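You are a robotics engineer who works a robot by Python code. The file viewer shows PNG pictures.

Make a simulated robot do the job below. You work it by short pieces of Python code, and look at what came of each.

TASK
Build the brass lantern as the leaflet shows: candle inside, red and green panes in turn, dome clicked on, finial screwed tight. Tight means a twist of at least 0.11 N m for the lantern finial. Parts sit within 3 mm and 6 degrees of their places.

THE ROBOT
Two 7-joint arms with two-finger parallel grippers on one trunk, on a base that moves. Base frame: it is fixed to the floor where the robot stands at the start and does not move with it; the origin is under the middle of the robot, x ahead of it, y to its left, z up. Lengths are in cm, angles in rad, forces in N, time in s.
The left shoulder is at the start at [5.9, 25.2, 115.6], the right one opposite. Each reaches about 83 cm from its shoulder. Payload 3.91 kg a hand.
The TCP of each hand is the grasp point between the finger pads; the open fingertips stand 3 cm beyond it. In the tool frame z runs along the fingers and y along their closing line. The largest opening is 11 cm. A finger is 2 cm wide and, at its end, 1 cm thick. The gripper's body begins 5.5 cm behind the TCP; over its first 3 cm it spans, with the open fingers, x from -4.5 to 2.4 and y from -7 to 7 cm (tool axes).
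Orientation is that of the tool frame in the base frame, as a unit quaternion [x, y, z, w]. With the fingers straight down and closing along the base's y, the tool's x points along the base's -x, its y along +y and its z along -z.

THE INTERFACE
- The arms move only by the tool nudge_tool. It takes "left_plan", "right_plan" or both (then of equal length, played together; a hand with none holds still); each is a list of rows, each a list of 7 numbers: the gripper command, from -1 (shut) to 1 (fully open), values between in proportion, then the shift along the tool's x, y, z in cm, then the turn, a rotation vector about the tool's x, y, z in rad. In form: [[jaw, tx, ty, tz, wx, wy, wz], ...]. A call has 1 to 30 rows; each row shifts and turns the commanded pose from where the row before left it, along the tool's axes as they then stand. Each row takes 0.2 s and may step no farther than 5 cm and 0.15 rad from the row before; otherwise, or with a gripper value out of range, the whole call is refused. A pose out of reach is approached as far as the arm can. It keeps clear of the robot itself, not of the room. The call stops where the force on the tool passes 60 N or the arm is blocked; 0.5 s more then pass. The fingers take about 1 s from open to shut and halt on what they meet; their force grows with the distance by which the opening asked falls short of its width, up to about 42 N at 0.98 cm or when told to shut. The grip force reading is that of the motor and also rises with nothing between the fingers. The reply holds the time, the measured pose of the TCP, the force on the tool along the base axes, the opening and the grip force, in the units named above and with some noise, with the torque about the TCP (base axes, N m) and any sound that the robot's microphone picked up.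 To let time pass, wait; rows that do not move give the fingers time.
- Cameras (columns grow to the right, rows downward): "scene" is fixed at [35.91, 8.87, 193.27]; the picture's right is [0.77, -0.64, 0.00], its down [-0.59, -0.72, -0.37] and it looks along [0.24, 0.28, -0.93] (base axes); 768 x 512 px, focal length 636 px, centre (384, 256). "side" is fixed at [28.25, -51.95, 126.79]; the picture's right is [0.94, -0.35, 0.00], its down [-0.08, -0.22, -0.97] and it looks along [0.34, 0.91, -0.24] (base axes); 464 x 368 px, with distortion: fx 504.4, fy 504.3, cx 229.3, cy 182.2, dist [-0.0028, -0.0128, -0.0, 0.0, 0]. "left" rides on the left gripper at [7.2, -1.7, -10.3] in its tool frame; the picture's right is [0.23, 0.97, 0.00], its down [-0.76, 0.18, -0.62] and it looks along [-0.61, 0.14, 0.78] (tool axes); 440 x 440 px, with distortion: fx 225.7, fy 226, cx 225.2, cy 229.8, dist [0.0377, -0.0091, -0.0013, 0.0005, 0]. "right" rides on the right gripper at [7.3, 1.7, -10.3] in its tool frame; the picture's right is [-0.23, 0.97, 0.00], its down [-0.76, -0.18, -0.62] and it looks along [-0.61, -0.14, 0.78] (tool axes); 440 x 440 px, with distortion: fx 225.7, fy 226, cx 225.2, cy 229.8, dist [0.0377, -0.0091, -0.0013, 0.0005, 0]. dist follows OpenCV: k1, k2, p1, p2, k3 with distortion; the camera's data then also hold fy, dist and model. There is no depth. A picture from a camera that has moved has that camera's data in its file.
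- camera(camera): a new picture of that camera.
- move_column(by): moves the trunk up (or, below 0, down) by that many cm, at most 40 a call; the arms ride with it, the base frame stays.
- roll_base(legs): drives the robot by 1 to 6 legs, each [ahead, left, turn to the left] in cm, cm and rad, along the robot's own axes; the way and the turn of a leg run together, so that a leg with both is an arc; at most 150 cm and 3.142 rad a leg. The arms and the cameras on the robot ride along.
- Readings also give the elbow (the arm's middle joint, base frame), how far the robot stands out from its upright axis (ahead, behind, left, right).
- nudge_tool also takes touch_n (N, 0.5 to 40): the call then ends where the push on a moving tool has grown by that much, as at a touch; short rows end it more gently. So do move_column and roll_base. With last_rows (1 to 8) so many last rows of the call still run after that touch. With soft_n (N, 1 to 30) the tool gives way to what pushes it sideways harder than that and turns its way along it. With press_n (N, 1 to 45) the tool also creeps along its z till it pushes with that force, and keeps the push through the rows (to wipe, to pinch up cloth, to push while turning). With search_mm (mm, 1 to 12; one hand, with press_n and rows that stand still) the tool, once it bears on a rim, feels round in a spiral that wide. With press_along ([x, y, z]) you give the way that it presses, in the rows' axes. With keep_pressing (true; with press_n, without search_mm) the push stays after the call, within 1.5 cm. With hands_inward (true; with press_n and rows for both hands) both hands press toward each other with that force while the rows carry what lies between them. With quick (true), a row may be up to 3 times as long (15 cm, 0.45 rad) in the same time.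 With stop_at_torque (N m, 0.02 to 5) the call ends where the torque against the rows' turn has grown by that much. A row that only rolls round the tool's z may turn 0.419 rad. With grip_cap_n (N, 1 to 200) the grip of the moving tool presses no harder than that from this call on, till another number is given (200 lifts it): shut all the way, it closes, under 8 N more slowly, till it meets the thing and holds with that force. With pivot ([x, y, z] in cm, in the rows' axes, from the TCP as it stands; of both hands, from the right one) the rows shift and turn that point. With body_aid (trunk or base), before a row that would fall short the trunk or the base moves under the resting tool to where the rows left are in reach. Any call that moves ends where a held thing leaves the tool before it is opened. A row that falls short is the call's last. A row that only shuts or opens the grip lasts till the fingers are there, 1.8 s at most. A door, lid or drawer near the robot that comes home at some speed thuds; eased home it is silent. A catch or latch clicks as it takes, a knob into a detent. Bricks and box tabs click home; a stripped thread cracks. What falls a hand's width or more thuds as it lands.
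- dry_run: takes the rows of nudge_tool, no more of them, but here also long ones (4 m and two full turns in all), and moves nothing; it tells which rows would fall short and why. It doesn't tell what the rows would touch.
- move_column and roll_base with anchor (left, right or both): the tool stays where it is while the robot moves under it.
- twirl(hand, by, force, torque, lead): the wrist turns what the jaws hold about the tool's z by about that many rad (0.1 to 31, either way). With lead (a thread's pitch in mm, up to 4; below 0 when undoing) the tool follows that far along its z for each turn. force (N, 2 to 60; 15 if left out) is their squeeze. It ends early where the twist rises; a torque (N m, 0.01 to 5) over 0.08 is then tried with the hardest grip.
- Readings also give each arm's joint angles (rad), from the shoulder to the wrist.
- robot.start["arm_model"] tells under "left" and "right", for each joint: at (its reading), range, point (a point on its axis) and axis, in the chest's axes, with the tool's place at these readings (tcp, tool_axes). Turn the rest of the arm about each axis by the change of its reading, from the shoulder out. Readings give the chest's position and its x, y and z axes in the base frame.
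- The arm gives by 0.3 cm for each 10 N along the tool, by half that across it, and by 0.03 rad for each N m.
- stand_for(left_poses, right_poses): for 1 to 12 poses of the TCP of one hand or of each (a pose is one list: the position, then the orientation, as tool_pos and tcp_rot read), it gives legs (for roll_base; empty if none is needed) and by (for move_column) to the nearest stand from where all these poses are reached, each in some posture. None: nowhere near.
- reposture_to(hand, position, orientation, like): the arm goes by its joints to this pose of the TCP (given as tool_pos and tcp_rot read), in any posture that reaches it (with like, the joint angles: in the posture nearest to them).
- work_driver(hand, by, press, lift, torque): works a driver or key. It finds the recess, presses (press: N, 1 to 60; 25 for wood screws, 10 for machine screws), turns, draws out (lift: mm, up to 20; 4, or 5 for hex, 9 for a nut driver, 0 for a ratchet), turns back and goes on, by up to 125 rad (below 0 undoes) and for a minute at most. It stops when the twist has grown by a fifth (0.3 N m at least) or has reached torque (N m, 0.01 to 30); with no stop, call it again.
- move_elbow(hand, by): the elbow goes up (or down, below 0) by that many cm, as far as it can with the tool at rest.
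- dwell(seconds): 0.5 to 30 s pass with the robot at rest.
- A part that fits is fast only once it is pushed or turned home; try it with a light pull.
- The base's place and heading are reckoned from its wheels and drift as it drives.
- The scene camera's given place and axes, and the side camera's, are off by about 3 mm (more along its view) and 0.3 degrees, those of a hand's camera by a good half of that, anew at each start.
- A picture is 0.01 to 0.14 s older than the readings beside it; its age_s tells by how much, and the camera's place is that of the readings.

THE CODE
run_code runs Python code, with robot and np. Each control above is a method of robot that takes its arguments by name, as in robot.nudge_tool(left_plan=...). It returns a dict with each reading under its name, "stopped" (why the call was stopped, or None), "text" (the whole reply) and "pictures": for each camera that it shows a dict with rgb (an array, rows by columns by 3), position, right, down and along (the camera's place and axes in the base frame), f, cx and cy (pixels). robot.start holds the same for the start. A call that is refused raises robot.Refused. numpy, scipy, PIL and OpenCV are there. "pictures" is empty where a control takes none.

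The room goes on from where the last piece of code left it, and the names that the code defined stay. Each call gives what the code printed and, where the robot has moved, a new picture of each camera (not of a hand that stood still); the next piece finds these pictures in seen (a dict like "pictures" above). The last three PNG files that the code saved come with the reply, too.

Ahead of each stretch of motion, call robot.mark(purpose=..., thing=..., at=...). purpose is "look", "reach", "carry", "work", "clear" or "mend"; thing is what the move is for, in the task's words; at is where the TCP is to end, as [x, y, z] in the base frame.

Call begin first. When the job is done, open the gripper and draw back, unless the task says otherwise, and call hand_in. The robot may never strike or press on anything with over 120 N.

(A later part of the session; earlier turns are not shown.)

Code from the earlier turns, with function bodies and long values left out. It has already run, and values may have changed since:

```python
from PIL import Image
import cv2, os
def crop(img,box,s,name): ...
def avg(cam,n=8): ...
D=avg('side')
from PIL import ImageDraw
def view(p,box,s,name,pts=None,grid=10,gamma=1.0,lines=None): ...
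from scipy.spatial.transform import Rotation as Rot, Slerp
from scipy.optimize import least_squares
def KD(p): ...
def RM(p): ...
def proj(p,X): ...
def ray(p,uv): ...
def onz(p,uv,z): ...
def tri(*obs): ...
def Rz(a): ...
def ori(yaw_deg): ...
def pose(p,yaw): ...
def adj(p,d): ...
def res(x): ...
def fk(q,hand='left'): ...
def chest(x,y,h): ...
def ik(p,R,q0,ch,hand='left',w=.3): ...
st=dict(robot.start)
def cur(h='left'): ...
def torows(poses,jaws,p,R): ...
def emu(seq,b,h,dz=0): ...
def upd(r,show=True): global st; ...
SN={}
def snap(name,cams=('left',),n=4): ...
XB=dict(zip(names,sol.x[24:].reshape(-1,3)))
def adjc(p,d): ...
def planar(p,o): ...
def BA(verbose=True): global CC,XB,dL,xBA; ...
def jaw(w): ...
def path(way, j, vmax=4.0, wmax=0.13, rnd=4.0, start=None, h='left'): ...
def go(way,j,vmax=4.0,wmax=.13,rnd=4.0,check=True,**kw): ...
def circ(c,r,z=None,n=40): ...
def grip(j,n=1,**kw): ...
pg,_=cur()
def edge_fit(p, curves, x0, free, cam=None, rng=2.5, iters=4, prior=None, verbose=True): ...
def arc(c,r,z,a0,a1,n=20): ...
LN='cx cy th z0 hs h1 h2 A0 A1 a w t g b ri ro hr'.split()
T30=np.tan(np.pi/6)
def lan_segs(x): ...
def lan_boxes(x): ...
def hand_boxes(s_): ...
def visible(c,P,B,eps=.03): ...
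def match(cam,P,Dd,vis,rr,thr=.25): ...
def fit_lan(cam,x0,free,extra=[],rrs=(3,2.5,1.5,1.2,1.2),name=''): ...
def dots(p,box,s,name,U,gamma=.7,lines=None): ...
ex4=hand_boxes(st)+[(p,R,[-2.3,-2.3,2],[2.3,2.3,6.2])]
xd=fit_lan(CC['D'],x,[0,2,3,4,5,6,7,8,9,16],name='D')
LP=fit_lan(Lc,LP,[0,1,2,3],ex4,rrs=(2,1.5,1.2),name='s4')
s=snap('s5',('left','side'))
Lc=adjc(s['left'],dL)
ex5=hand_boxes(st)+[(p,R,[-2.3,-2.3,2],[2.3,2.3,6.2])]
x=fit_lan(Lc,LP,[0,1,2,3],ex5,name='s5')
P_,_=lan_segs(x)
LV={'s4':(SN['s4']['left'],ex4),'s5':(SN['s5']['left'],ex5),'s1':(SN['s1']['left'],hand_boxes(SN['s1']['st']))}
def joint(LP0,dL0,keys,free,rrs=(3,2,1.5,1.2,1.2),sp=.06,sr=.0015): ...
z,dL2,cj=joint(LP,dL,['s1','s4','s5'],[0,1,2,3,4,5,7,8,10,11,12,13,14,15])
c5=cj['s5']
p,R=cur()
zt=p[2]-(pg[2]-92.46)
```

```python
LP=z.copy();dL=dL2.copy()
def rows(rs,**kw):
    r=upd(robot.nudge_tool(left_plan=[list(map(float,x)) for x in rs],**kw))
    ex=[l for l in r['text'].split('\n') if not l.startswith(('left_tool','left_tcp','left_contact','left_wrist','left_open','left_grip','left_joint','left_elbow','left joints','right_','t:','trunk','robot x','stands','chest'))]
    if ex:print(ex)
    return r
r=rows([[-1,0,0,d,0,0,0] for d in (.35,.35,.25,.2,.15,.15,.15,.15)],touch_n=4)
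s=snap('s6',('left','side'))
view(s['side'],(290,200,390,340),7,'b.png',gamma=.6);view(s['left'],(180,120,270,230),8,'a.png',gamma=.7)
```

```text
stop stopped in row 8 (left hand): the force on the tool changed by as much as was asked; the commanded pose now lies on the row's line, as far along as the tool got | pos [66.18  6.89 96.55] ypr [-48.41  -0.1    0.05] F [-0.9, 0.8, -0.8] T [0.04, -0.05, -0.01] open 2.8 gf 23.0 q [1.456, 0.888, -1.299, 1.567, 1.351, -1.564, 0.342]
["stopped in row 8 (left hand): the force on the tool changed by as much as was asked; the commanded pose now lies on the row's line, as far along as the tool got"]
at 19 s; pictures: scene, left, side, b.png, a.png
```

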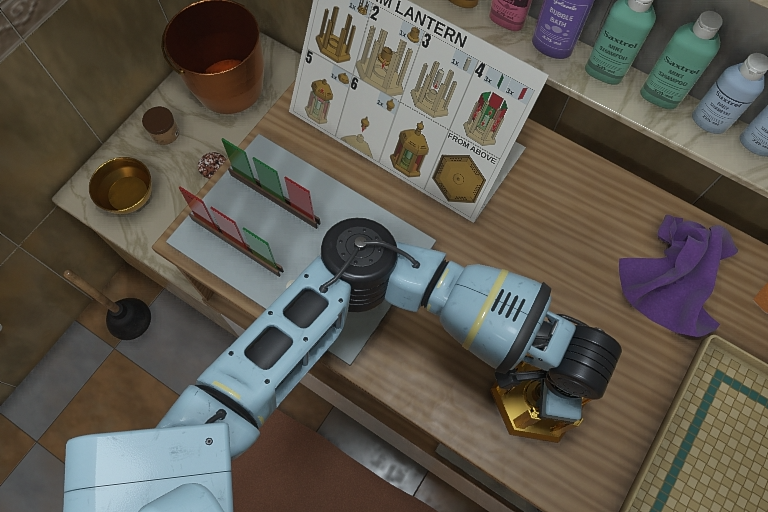

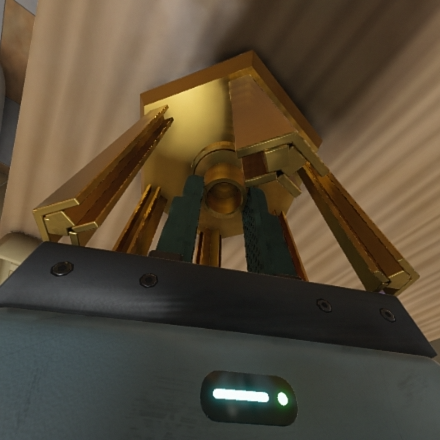

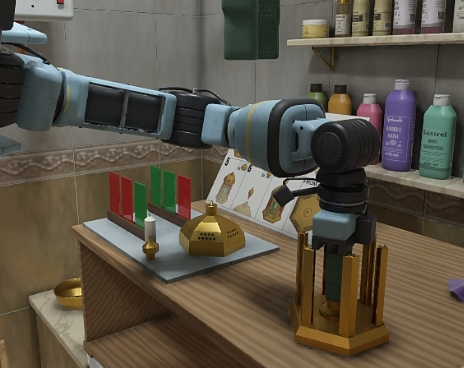

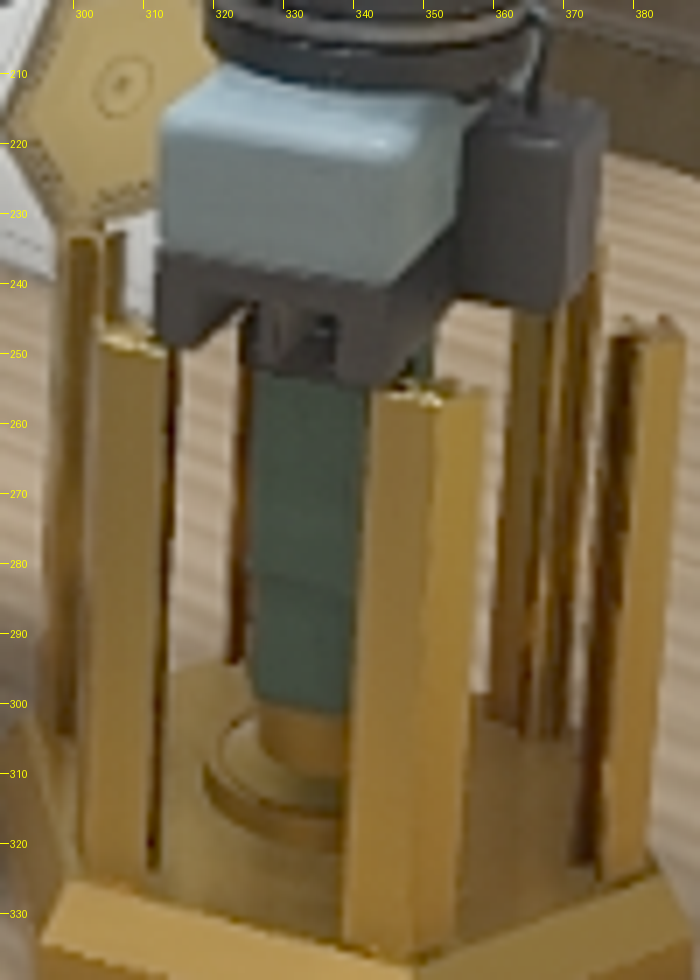

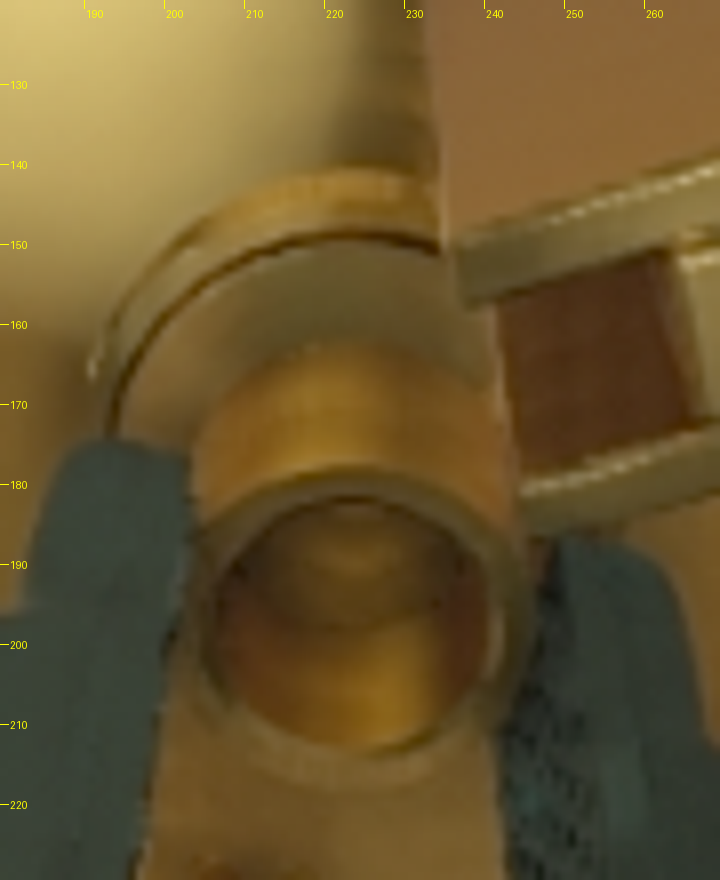

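```python
p,R=cur();LV['s6']=(SN['s6']['left'],hand_boxes(st)+[(p,R,[-2.3,-2.3,2],[2.3,2.3,6.2])])
robot.mark(purpose='clear',thing='candle cup',at=[p[0],p[1],108])
grip(jaw(4.2))
cd=XB['candle'].copy()
robot.mark(purpose='reach',thing='candle',at=[cd[0],cd[1],96.2])
r=go([([p[0],p[1],110],ori(-48.3)),([cd[0],cd[1]-1,108.5],ori(-72.5)),([cd[0],cd[1],102],ori(-72.5))],jaw(4.2))
s=snap('s7',('left','side','scene'));Lc=adjc(s['left'],dL)
view(s['left'],(130,60,440,280),4,'a.png',pts=proj(Lc,list(XB.values())),gamma=.8)
view(s['scene'],(480,330,620,450),6,'b.png',gamma=.8)
```

```text
stop None | pos [66.18  6.89 96.55] ypr [-48.41  -0.1    0.05] F [-0.7, -0.4, 0.5] T [0.0, 0.0, -0.02] open 4.23 gf 0.0 q [1.456, 0.887, -1.299, 1.567, 1.351, -1.564, 0.342]
stop None | pos [ 45.82  44.4  102.11] ypr [-72.43  -0.04  -0.25] F [-0.2, 0.6, -0.6] T [-0.02, 0.01, 0.03] open 4.23 gf 0.0 q [1.587, 2.257, -1.569, 2.29, 1.569, -1.358, -0.695]
["left joints allow a turn about the tool's z of: [2.269, -3.665]"]
at 23 s; pictures: scene, left, side, a.png, b.png
```

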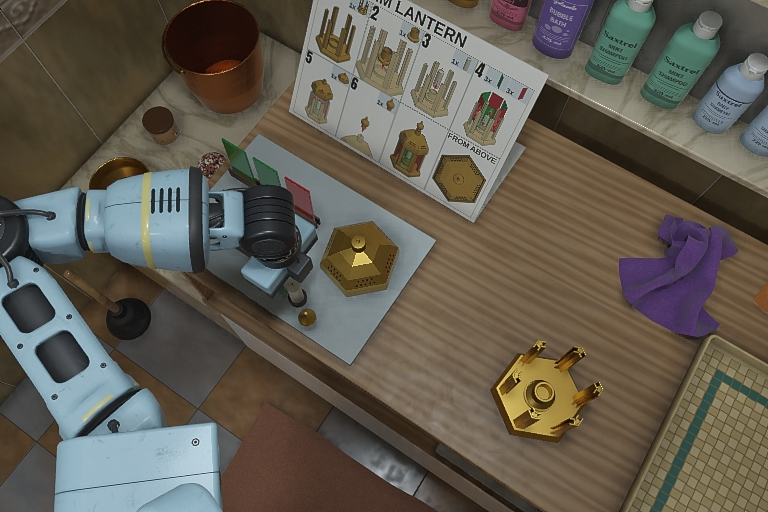

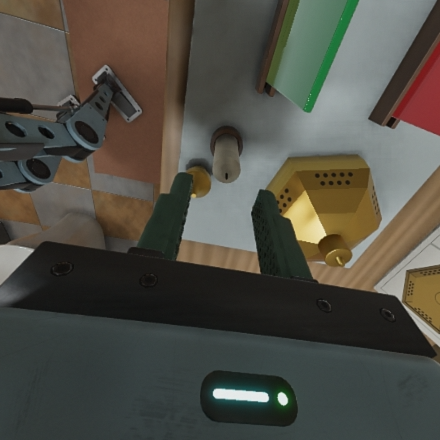

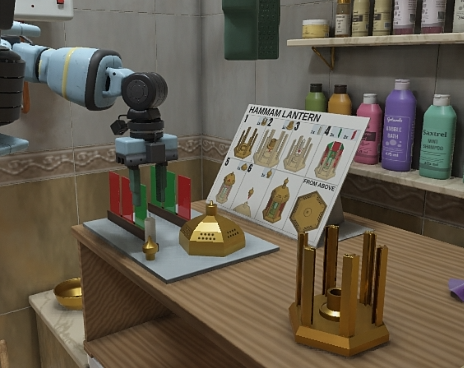

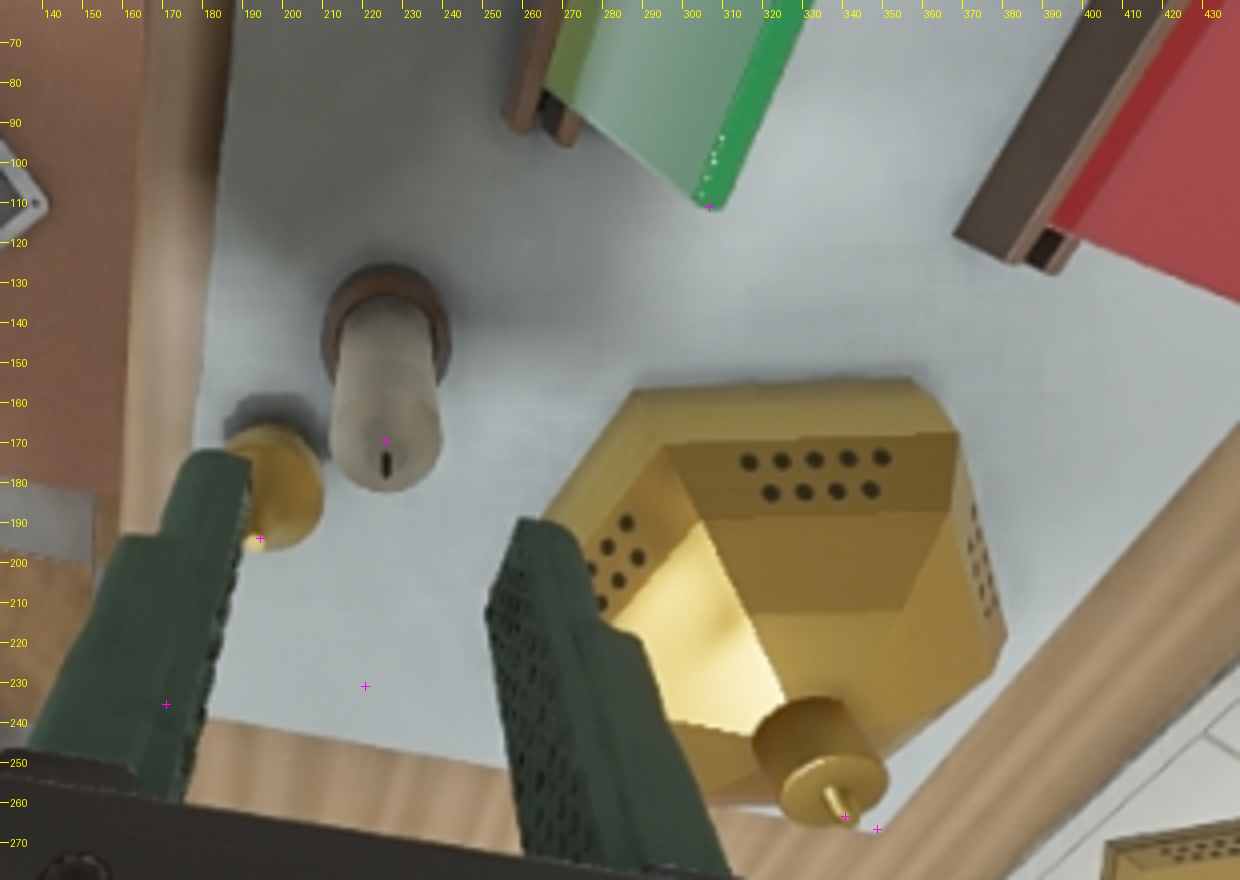

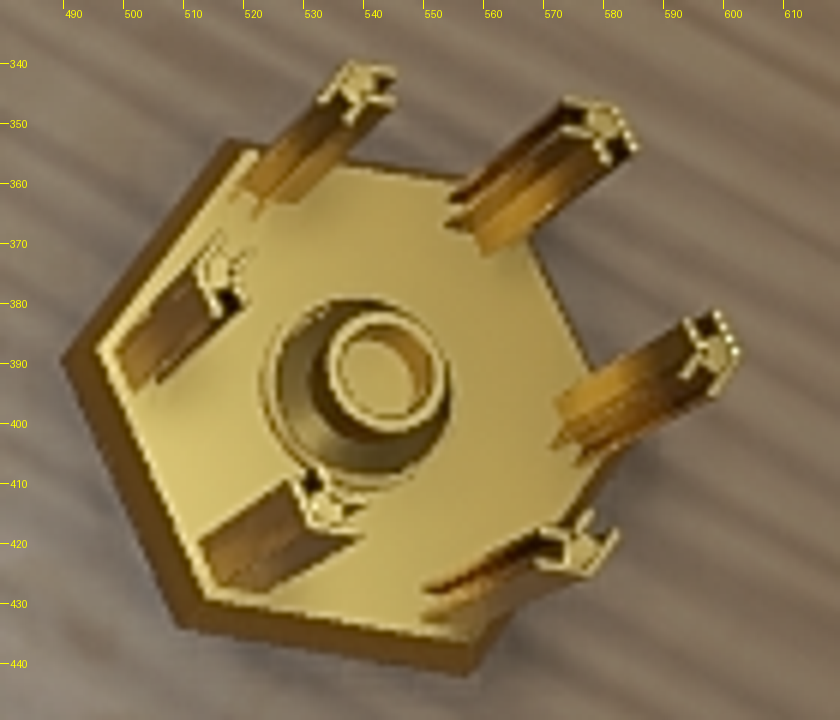

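```python
xc=edge_fit(Lc,lambda x:[arc(x,x[2],95.6,200,375)],[cd[0],cd[1],1.08],[0,1,2],cam=Lc)
xh=edge_fit(Lc,lambda x:[arc(x,x[2],90.4,15,200)],[cd[0],cd[1],1.2],[0,1,2],cam=Lc,rng=1.5)
print(cd)
r=go([([xc[0],xc[1],96.3],ori(-72.5))],jaw(4.2),vmax=2.5)
grip(-1,grip_cap_n=15)
assert 1.7<st['left_opening']<2.4
pg,_=cur();snap('s8',('left',))
robot.mark(purpose='carry',thing='candle',at=[LP[0],LP[1],99.5])
r=go([(pg+[0,0,17],ori(-72.5)),([LP[0],LP[1],113],ori(-72.5)),([LP[0],LP[1],103],ori(-72.5))],-1,rnd=2.5)
s=snap('s9',('left','side'));Lc=adjc(s['left'],dL)
view(s['side'],(290,200,390,340),7,'b.png',gamma=.6);view(s['left'],(180,110,270,230),8,'a.png',gamma=.7)
```

```text
fit [45.879 44.584  1.114] n 20 / 20 med 0.10757134919498713
fit [45.863 44.671  1.1  ] n 17 / 20 med 0.15848844277786908
[45.883 44.573 95.649]
stop None | pos [45.8  44.66 96.39] ypr [-72.27   0.32   0.05] F [0.2, 0.3, -0.7] T [-0.04, 0.01, 0.0] open 4.23 gf 0.1 q [1.571, 2.204, -1.756, 2.257, 1.433, -1.196, -0.66]
["left joints allow a turn about the tool's z of: [2.269, -3.665]"]
stop None | pos [45.83 44.61 96.38] ypr [-72.27   0.32   0.05] F [0.0, 0.1, 0.6] T [-0.02, 0.0, -0.03] open 2.14 gf 12.6 q [1.571, 2.203, -1.756, 2.257, 1.433, -1.194, -0.656]
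stop None | pos [ 66.2    6.84 103.03] ypr [-72.75  -0.32  -0.05] F [0.4, 0.2, -0.4] T [0.02, -0.04, 0.0] open 2.14 gf 12.4 q [1.574, 0.902, -1.286, 1.597, 1.431, -1.674, -0.066]
["left joints allow a turn about the tool's z of: [2.793, -2.967]"]
at 31 s; pictures: scene, left, side, b.png, a.png
```

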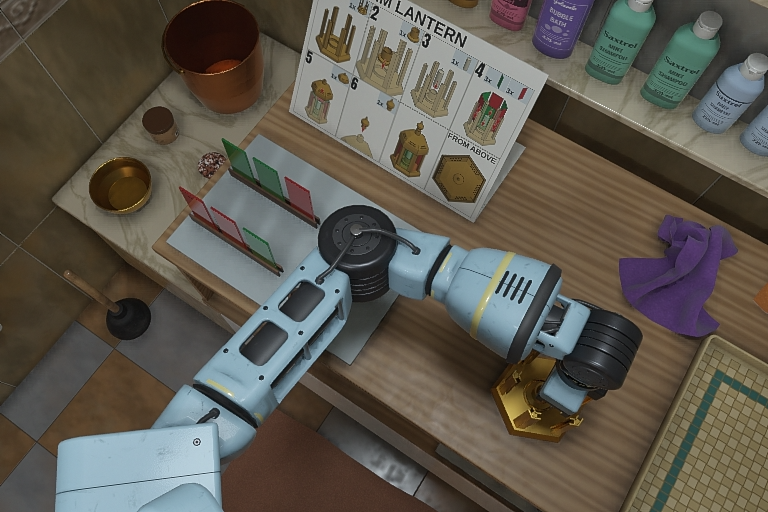

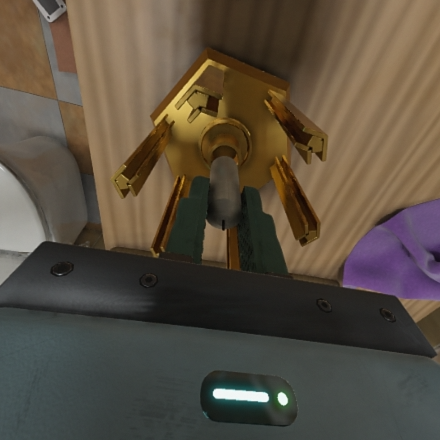

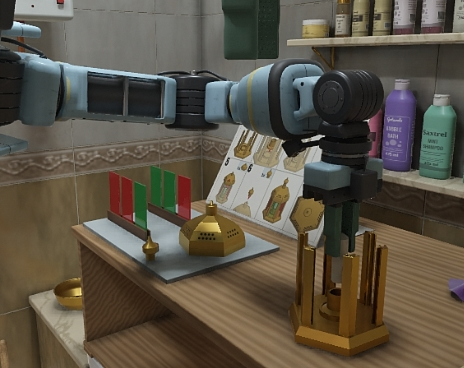

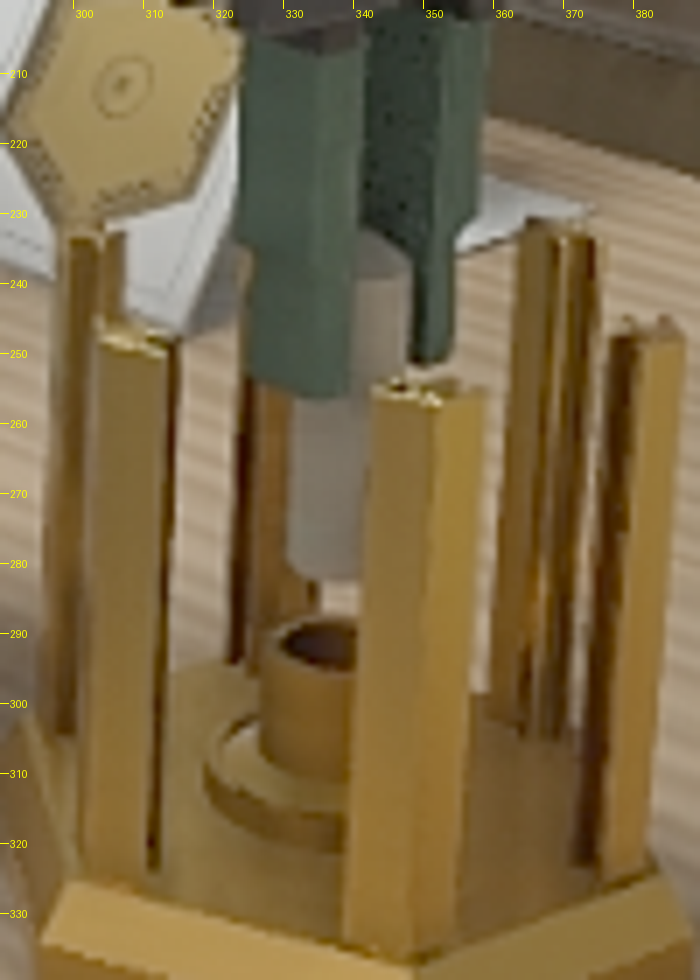

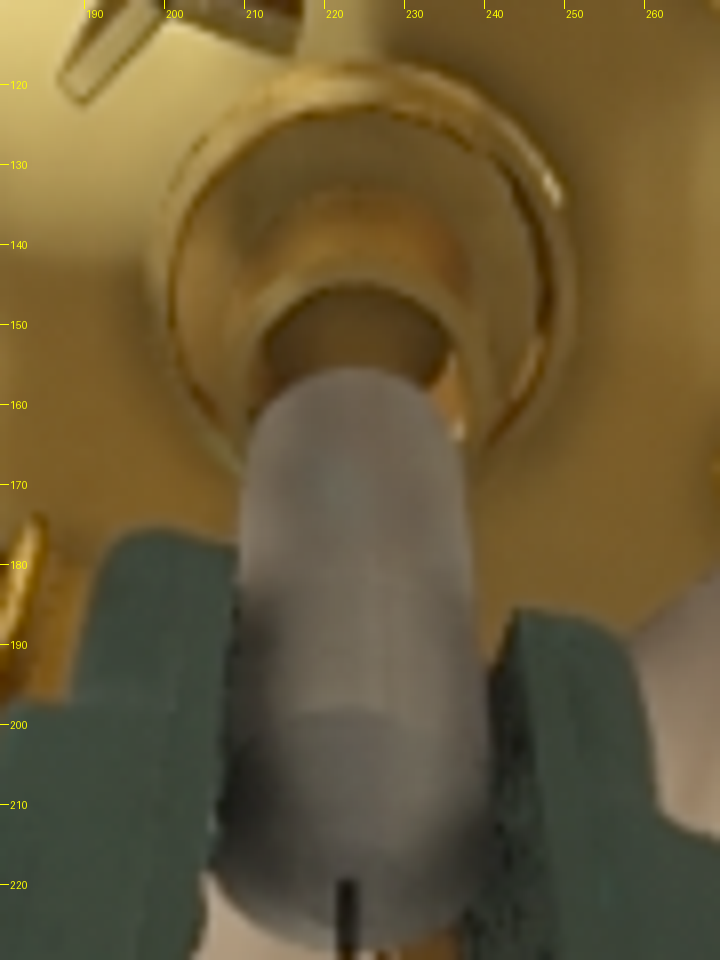

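```python
p,R=cur();LV['s9']=(s['left'],hand_boxes(st)+[(p,R,[-1.6,-1.6,0],[1.6,1.6,12])])
z,dL2,cj=joint(LP,dL,['s1','s4','s5','s6','s9'],[0,1,2,3,4,5,7,8,10,11,12,13,14,15])
LP=z.copy();dL=dL2.copy()
def regcam(cam,x,extra=[],rrs=(2.5,1.5,1.2,1.2),sp=.3,sr=.002,verbose=True):
    # move the camera so that the lantern model x fits
    d=np.zeros(6);P,Dd=lan_segs(x);vis=visible(cam['position'],P,lan_boxes(x)+extra)
    for rr in rrs:
        ii,T,N=match(adjc(cam,d),P,Dd,vis,rr)
        def res(d):
            r=((proj(adjc(cam,d),P[ii])-T)*N).sum(1)/.4;return np.r_[np.sign(r)*np.sqrt(np.log1p(r*r))*.5,d[:3]/sp,d[3:]/sr]
        d=least_squares(res,d,x_scale='jac').x
    c=adjc(cam,d)
    if verbose:print('reg',c['position']-cam['position'],np.degrees(d[3:]),len(ii),np.median(np.abs(((proj(c,P[ii])-T)*N).sum(1))).round(2))
    return c
Dl=regcam(CC['D'],LP);Sl=regcam(CC['S'],LP)
def withimg(c,p): q=dict(c);q['rgb']=p['rgb'];return q
c9=cj['s9'];d9=withimg(Dl,s['side'])
xb=edge_fit(c9,lambda x:[arc(x,x[2],94.1,30,185)],[LP[0],LP[1],1.165],[0,1],cam=c9,rng=1.5)
for zb in (95.5,95.8,96.1):
    xk=edge_fit(c9,lambda x:[arc(x,x[2],zb,40,175)],[*onz(c9,(223.5,168.5),zb)[:2],1.1],[0,1],cam=c9,rng=2)
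view(d9,(315,260,355,320),16,'b.png',gamma=.6,grid=5,lines=[proj(d9,x) for x in (circ(xb,1.165,94.1),circ(xb,1.45,94.1),circ(xb,1.1,95.9))])
view(c9,(200,135,250,185),16,'a.png',gamma=.7,grid=5,lines=[proj(c9,x) for x in (circ(xb,1.165,94.1),circ(xb,1.1,95.9))])
```

```text
{'cx': 66.247, 'cy': 6.72, 'th': 11.715, 'z0': 88.254, 'hs': 1.0, 'h1': 2.27, 'A0': 6.6, 'A1': 6.003, 'w': 0.269, 't': 0.192, 'g': 2.006, 'b': 2.557, 'ri': 2.271, 'ro': 2.636}
dL [-0.036 -0.053 -0.054] [-0.066  0.05   0.1  ]
s1 [-0.013  0.022 -0.041] [-0.017 -0.04  -0.024] 443 0.38589191633321723
s4 [-0.002  0.122 -0.009] [-0.067  0.013 -0.005] 365 0.2055804091260903
s5 [-0.045 -0.074  0.089] [ 0.099 -0.015  0.003] 279 0.205448639643756
s6 [ 0.051 -0.012 -0.079] [0.026 0.03  0.025] 229 0.23649889902722107
s9 [ 0.004 -0.067  0.035] [-0.057  0.023  0.027] 352 0.272849854974369
reg [-0.102 -0.173  0.051] [-0.012 -0.002  0.102] 422 0.31
reg [ 0.022 -0.09   0.029] [-0.025  0.001  0.047] 491 0.29
fit [66.136  6.797  1.165] n 19 / 20 med 0.08863337376870142
fit [66.264  6.558  1.1  ] n 19 / 20 med 0.09732445986271067
fit [66.21   6.646  1.1  ] n 19 / 20 med 0.09473366405635185
fit [66.148  6.742  1.1  ] n 19 / 20 med 0.11388768361616224
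at 31 s; pictures: b.png, a.png
```

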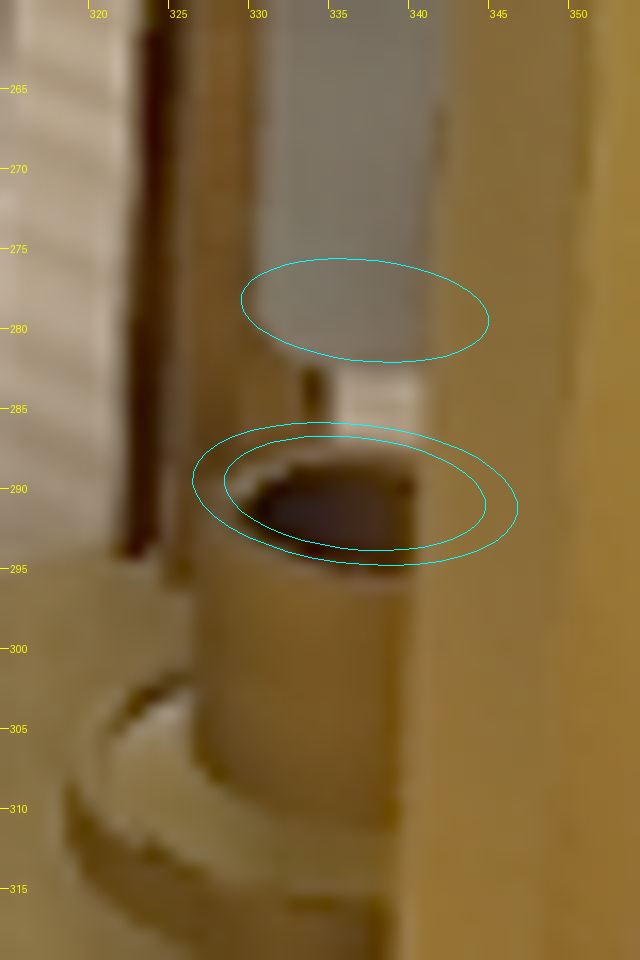

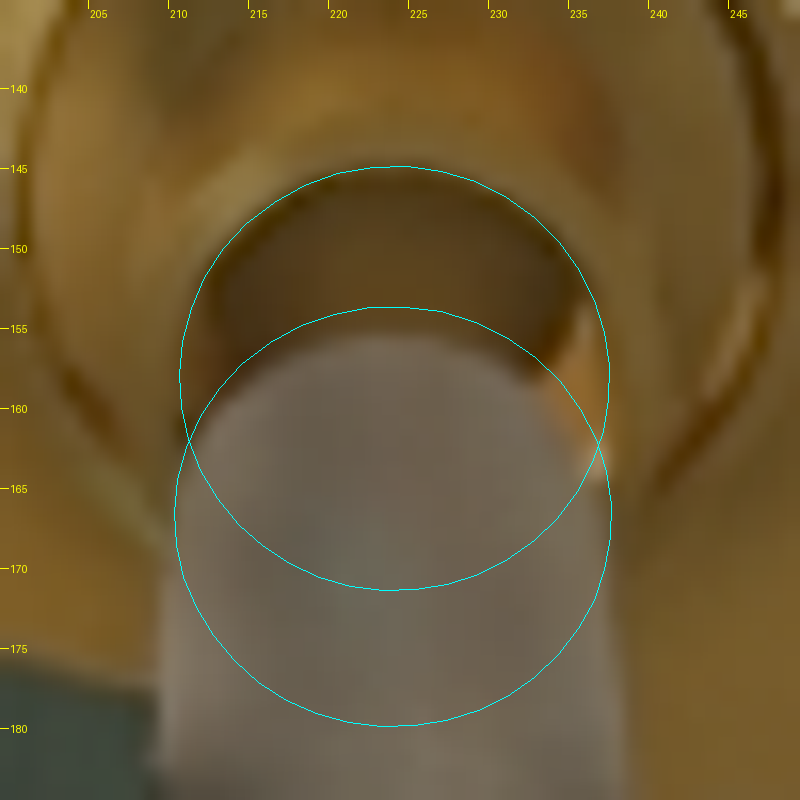

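```python
def wrows(ds,j=-1):
    p,R=cur();return [[j]+list(R.inv().apply(d))+[0,0,0] for d in ds]
r=rows(wrows([[-.03,.09,-.5]]+[[0,0,-.45]]*2+[[0,0,-.3]]*13),touch_n=3)
s=snap('s10',('left','side'))
view(s['side'],(290,200,390,340),7,'b.png',gamma=.6);view(s['left'],(180,110,270,230),8,'a.png',gamma=.7)
```

```text
stop stopped in row 13 (left hand): the force on the tool changed by as much as was asked; the commanded pose now lies on the row's line, as far along as the tool got | pos [66.22  6.93 99.24] ypr [-72.75  -0.32  -0.05] F [0.0, 0.0, 0.1] T [0.05, 0.0, 0.02] open 2.14 gf 12.0 q [1.536, 0.906, -1.335, 1.59, 1.405, -1.59, -0.072]
["stopped in row 13 (left hand): the force on the tool changed by as much as was asked; the commanded pose now lies on the row's line, as far along as the tool got"]
at 34 s; pictures: scene, left, side, b.png, a.png
```

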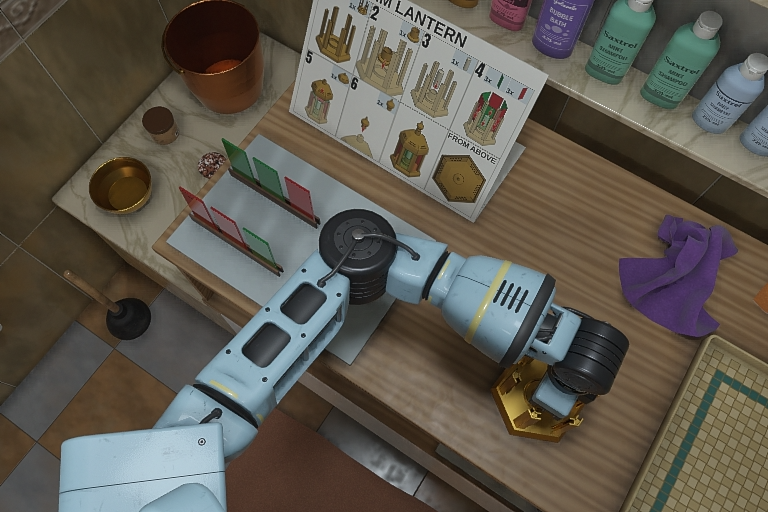

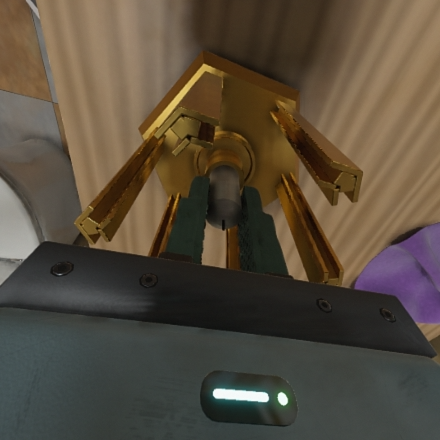

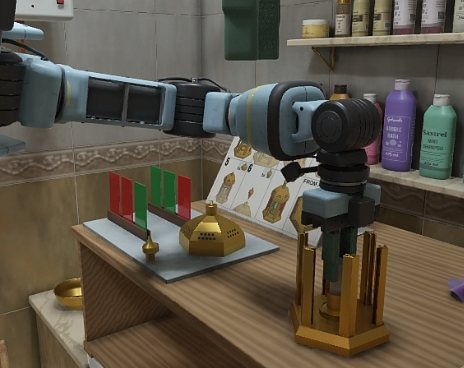

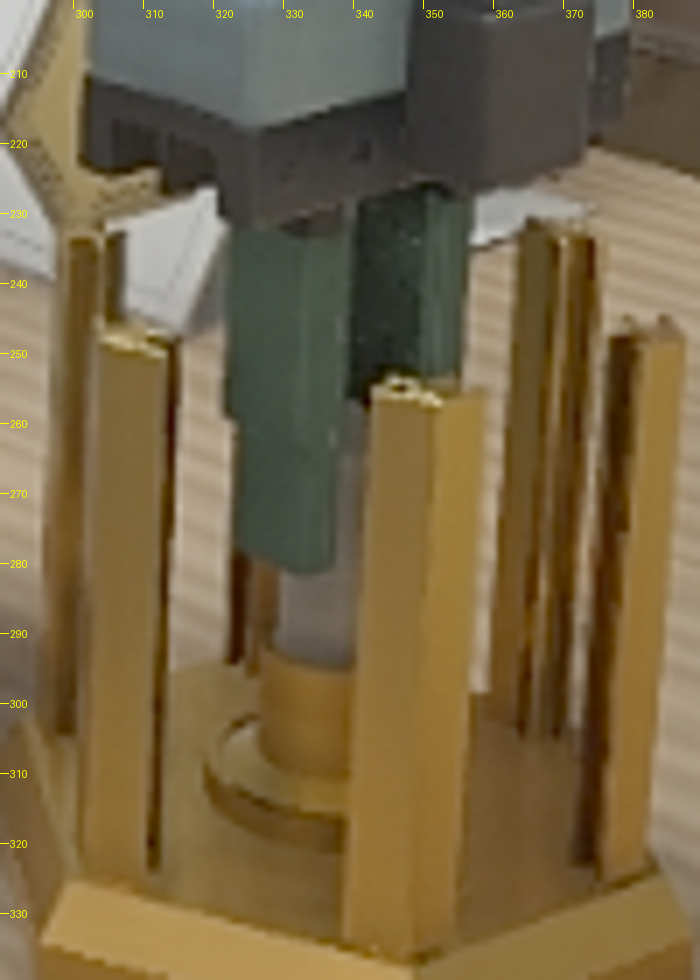

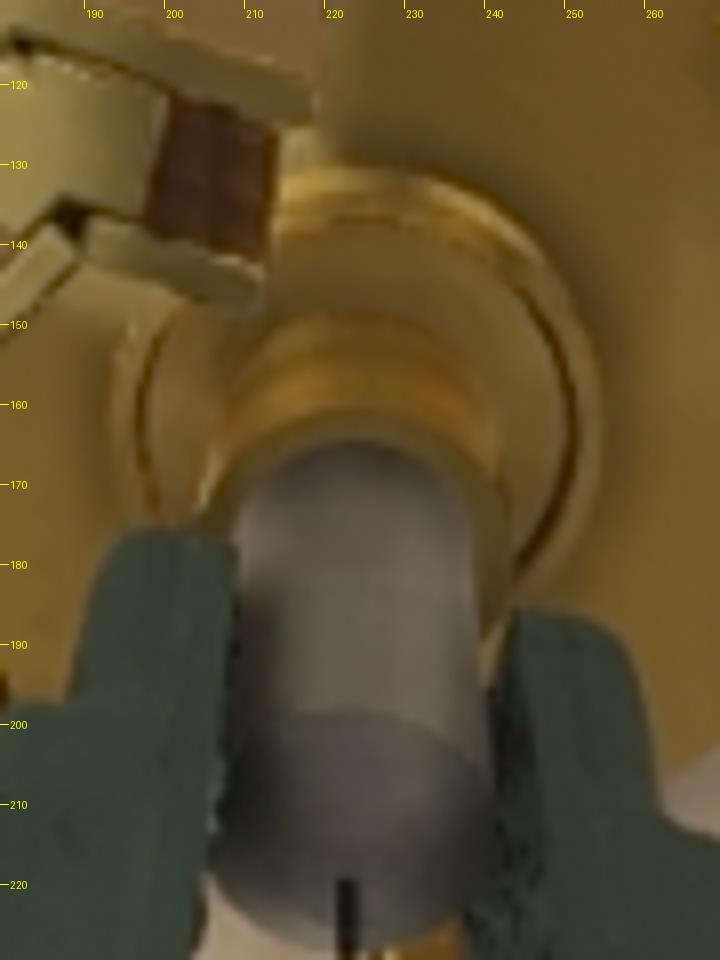

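```python
p,R=cur();LV['s10']=(SN['s10']['left'],hand_boxes(st)+[(p,R,[-1.6,-1.6,0],[1.6,1.6,12])])
PN={}
for n,a,b in [('r1',(179,186.6),(202.3,201.7)),('r3',(210.3,206.8),(234.5,222.3)),('g1',(242.6,227.6),(267.3,243.2)),('g2',(221.7,138),(244.5,151.8)),('g3',(252.7,157.2),(276.2,171.2)),('r2',(284.3,176.6),(308.7,191.2))]:
    A=onz(CC['S'],a,100.92);B=onz(CC['S'],b,100.92);PN[n]=(A+B)/2;print(n,PN[n],np.linalg.norm(A-B),np.degrees(np.arctan2(*(B-A)[1::-1])))
robot.mark(purpose='clear',thing='candle',at=[p[0],p[1],108])
grip(jaw(3.2))
c=PN['r2']
robot.mark(purpose='reach',thing='red pane',at=list(c))
r=go([([p[0],p[1],109],ori(-72.4)),([c[0],c[1],109],ori(-72.3)),([c[0],c[1],100.9],ori(-72.3))],jaw(3.2),rnd=3.5)
s=snap('s11',('left','side'));Lc=adjc(s['left'],dL)
def pane_lines(c,R,w=2.48,t=.2,H=12.0):
    V=lambda a,b,z:c+R.apply([a*w,b*t,z]);L=[]
    for z in (0,H):L.append(np.array([V(1,1,z),V(1,-1,z),V(-1,-1,z),V(-1,1,z),V(1,1,z)]))
    for a,b in ((1,1),(1,-1),(-1,-1)):L.append(np.array([V(a,b,0),V(a,b,H)]))
    return L
view(Lc,(160,80,290,280),6,'a.png',gamma=.7,lines=[proj(Lc,x) for x in pane_lines(c,ori(-72.3))])
```

```text
r1 [ 41.618  65.769 100.92 ] 4.916008622927953 -72.60553702728535
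r3 [ 43.612  59.487 100.92 ] 4.9529460691340335 -72.3165091531604
g1 [ 45.608  53.223 100.92 ] 4.900158819645664 -71.9651865259483
g2 [ 52.142  69.181 100.92 ] 4.853392594940457 -72.14851238505318
g3 [ 54.127  62.858 100.92 ] 4.851009250926273 -71.7452550262619
r2 [ 56.108  56.563 100.92 ] 4.916697825242169 -71.84638463913338
stop None | pos [66.21  6.94 99.23] ypr [-72.75  -0.32  -0.05] F [-0.7, -0.1, 0.3] T [0.02, -0.01, 0.02] open 3.2 gf 0.0 q [1.536, 0.906, -1.335, 1.59, 1.405, -1.59, -0.072]
stop None | pos [ 55.98  56.66 101.03] ypr [-72.18   0.21  -0.3 ] F [-0.1, 0.2, 0.4] T [-0.06, -0.05, 0.02] open 3.2 gf 0.1 q [1.62, 2.056, -1.59, 1.665, 1.642, -1.379, -1.122]
["left joints allow a turn about the tool's z of: [1.745, -4.014]"]
at 39 s; pictures: scene, left, side, a.png
```

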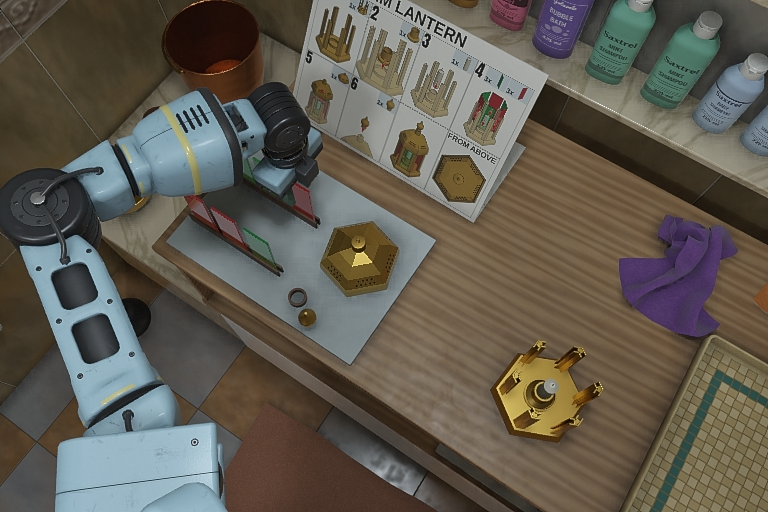

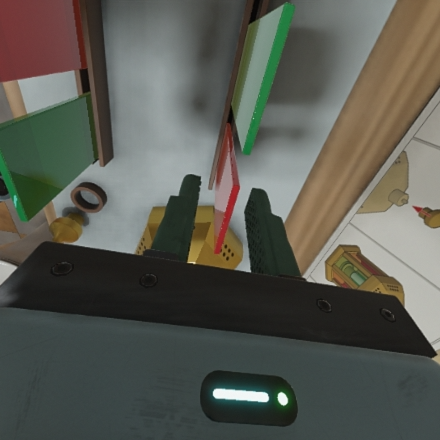

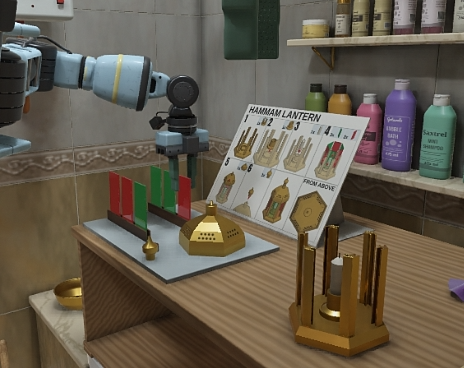

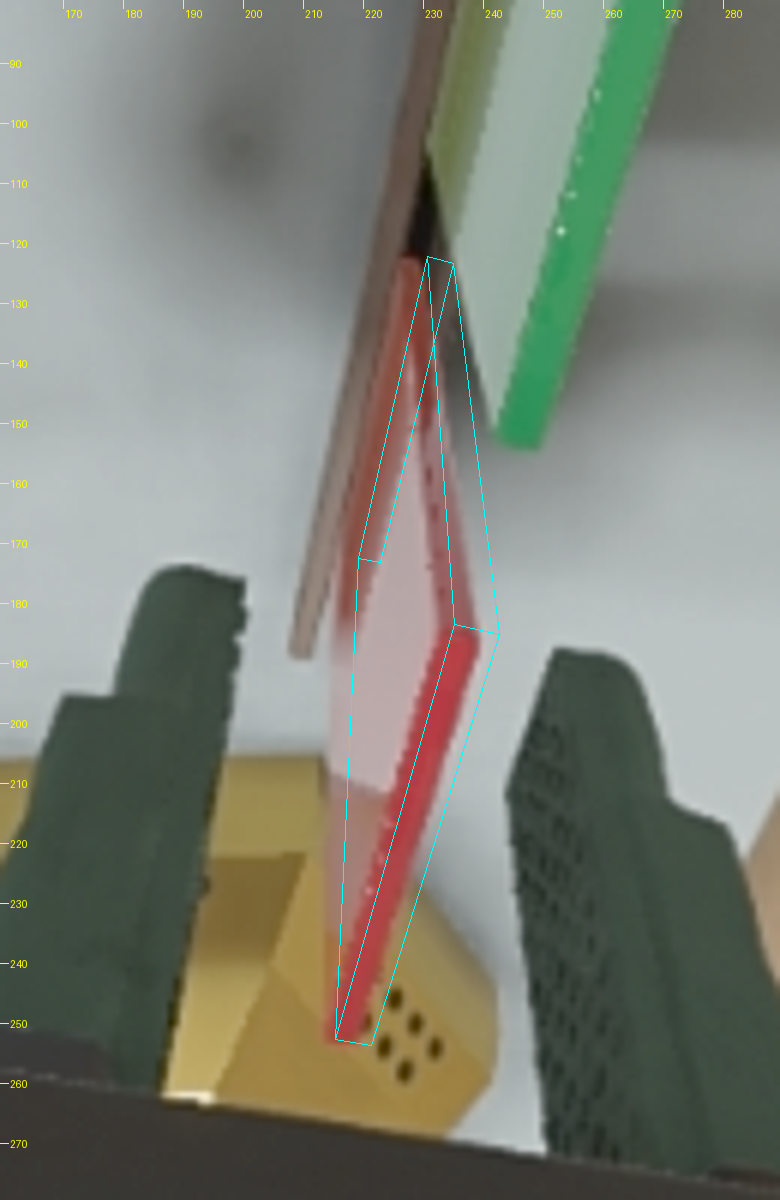

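```python
def pane_pose(x,p,R): return p+R.apply(x[:3]),R*Rot.from_rotvec(x[3:6])
def pane_segs(x,p,R,zmax=1.0):
    w,t,H=x[6:9];c,Rp=pane_pose(x,p,R);E=[]
    for b in (1,-1):
        E+=[((w,b*t,0),(-w,b*t,0),12),((w,b*t,0),(w,b*t,H*zmax),24),((-w,b*t,0),(-w,b*t,H*zmax),24),((b*w,t,0),(b*w,-t,0),3)]
        if zmax==1:E+=[((w,b*t,H),(-w,b*t,H),14),((b*w,t,H),(b*w,-t,H),3)]
    P=[];Dd=[]
    for p0,p1,n in E:
        p0=np.array(p0);p1=np.array(p1);f=(np.arange(n)+1)/(n+1);P.append(p0+f[:,None]*(p1-p0));Dd.append(np.tile((p1-p0)/np.linalg.norm(p1-p0),(n,1)))
    return c+Rp.apply(np.vstack(P)),Rp.apply(np.vstack(Dd))
def pane_box(x,p,R,m=0):
    w,t,H=x[6:9];c,Rp=pane_pose(x,p,R);return [(c,Rp,[-w-m,-t-m,-m],[w+m,t+m,H+m])]
def fit_pane(cams,x0,sig,p,R,extra=[],zmax=1.0,rrs=(2,2,1.5,1.2)):
    x=np.array(x0,float);x0=x.copy()
    for rr in rrs:
        P,Dd=pane_segs(x,p,R,zmax);M=[match(c,P,Dd,visible(c['position'],P,pane_box(x,p,R)+extra,eps=.004),rr) for c in cams]
        def res(x):
            P=pane_segs(x,p,R,zmax)[0];r=np.concatenate([((proj(c,P[ii])-T)*N).sum(1)/.4 for c,(ii,T,N) in zip(cams,M)])
            return np.r_[np.sign(r)*np.sqrt(np.log1p(r*r)),(x-x0)/sig]
        so=least_squares(res,x,x_scale=sig);x=so.x
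    print('pane',x[:3],np.degrees(x[3:6]),x[6:],[len(m[0]) for m in M],np.median(np.abs(so.fun)).round(2));return x
def show_pane(cam,x,p,R,box,sc,name,extra=[],zmax=1.0):
    P,_=pane_segs(x,p,R,zmax);dots(cam,box,sc,name,proj(cam,P[visible(cam['position'],P,pane_box(x,p,R)+extra,eps=.004)]))
p,R=cur()
x0=np.r_[R.inv().apply(c-p)+[0,-.14,0],np.radians([1.2,0,0]),2.48,.175,12]
xp=fit_pane([Lc],x0,np.array([.2,.2,.05,.02,.005,.01,.05,.05,.01]),p,R,hand_boxes(st),zmax=.8)
show_pane(Lc,xp,p,R,(195,110,255,260),8,'a.png')
```

```text
pane [-0.214 -0.05   0.093] [1.208 0.045 0.002] [ 2.531  0.181 12.   ] [95] 0.53
at 39 s; pictures: a.png
```

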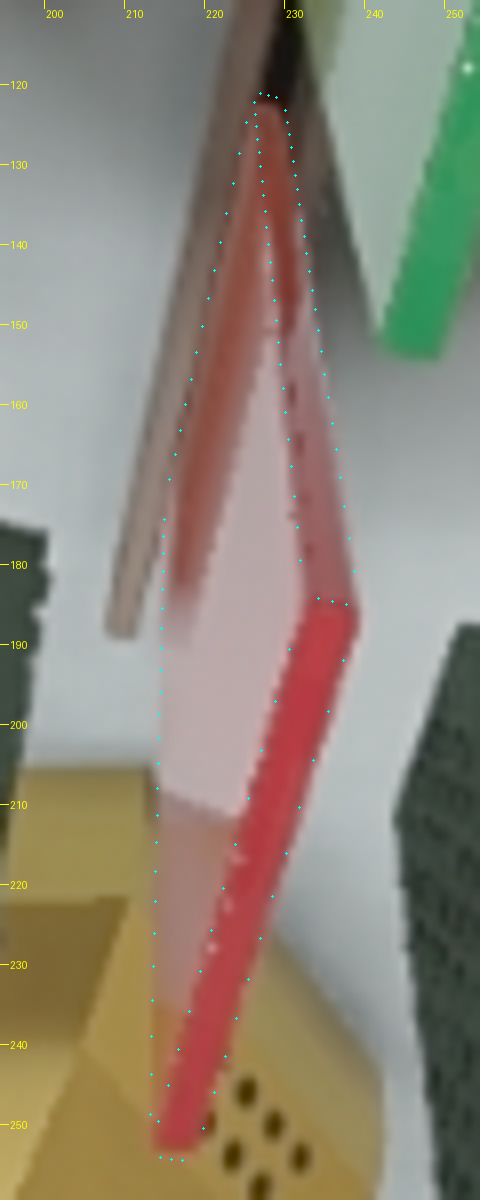

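```python
r=rows([[jaw(2.2),-.2,-.2,0,0,0,0],[-1,0,0,0,0,0,0]],grip_cap_n=25)
assert .05<st['left_opening']<.5
pg,Rg=cur()
def slot(k):
    ph=LP[2]+np.pi/6+k*np.pi/3;return np.array([LP[0]+LP[9]*np.cos(ph),LP[1]+LP[9]*np.sin(ph),LP[3]+LP[6]]),np.degrees(ph)
PSI={0:-90,1:-270,2:-270,3:-270,4:-450,5:-450}
k=5;sc,ph=slot(k)
k=0;sc,ph=slot(k);psi=ph+PSI[k];print(sc,ph,psi)
robot.mark(purpose='carry',thing='red pane',at=[sc[0],sc[1],102.6])
r=go([([pg[0],pg[1],116.3],ori(-72.3)),([sc[0],sc[1],116.3],ori(psi)),([sc[0],sc[1],114.8],ori(psi))],-1,rnd=2.5)
s=snap('s12',('left','side'));Lc=adjc(s['left'],dL)
view(Lc,(160,70,290,270),6,'a.png',gamma=.7);view(s['side'],(320,130,400,260),7,'b.png',gamma=.6)
```

```text
stop None | pos [ 55.69  56.44 101.04] ypr [-72.18   0.19  -0.14] F [0.3, -0.7, -0.1] T [-0.02, -0.01, 0.01] open 0.35 gf 41.8 q [1.616, 2.059, -1.588, 1.681, 1.641, -1.377, -1.112]
[ 70.125  10.178 101.954] 41.71455298491093 -48.28544701508907
stop None | pos [ 70.37  10.07 114.8 ] ypr [-48.26  -0.27   0.25] F [-0.1, 0.4, -1.0] T [-0.02, 0.01, -0.01] open 0.32 gf 26.1 q [1.834, 0.895, -1.297, 1.407, 1.536, -1.864, 0.201]
["left joints allow a turn about the tool's z of: [3.142, -2.793]"]
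at 45 s; pictures: scene, left, side, a.png, b.png
```

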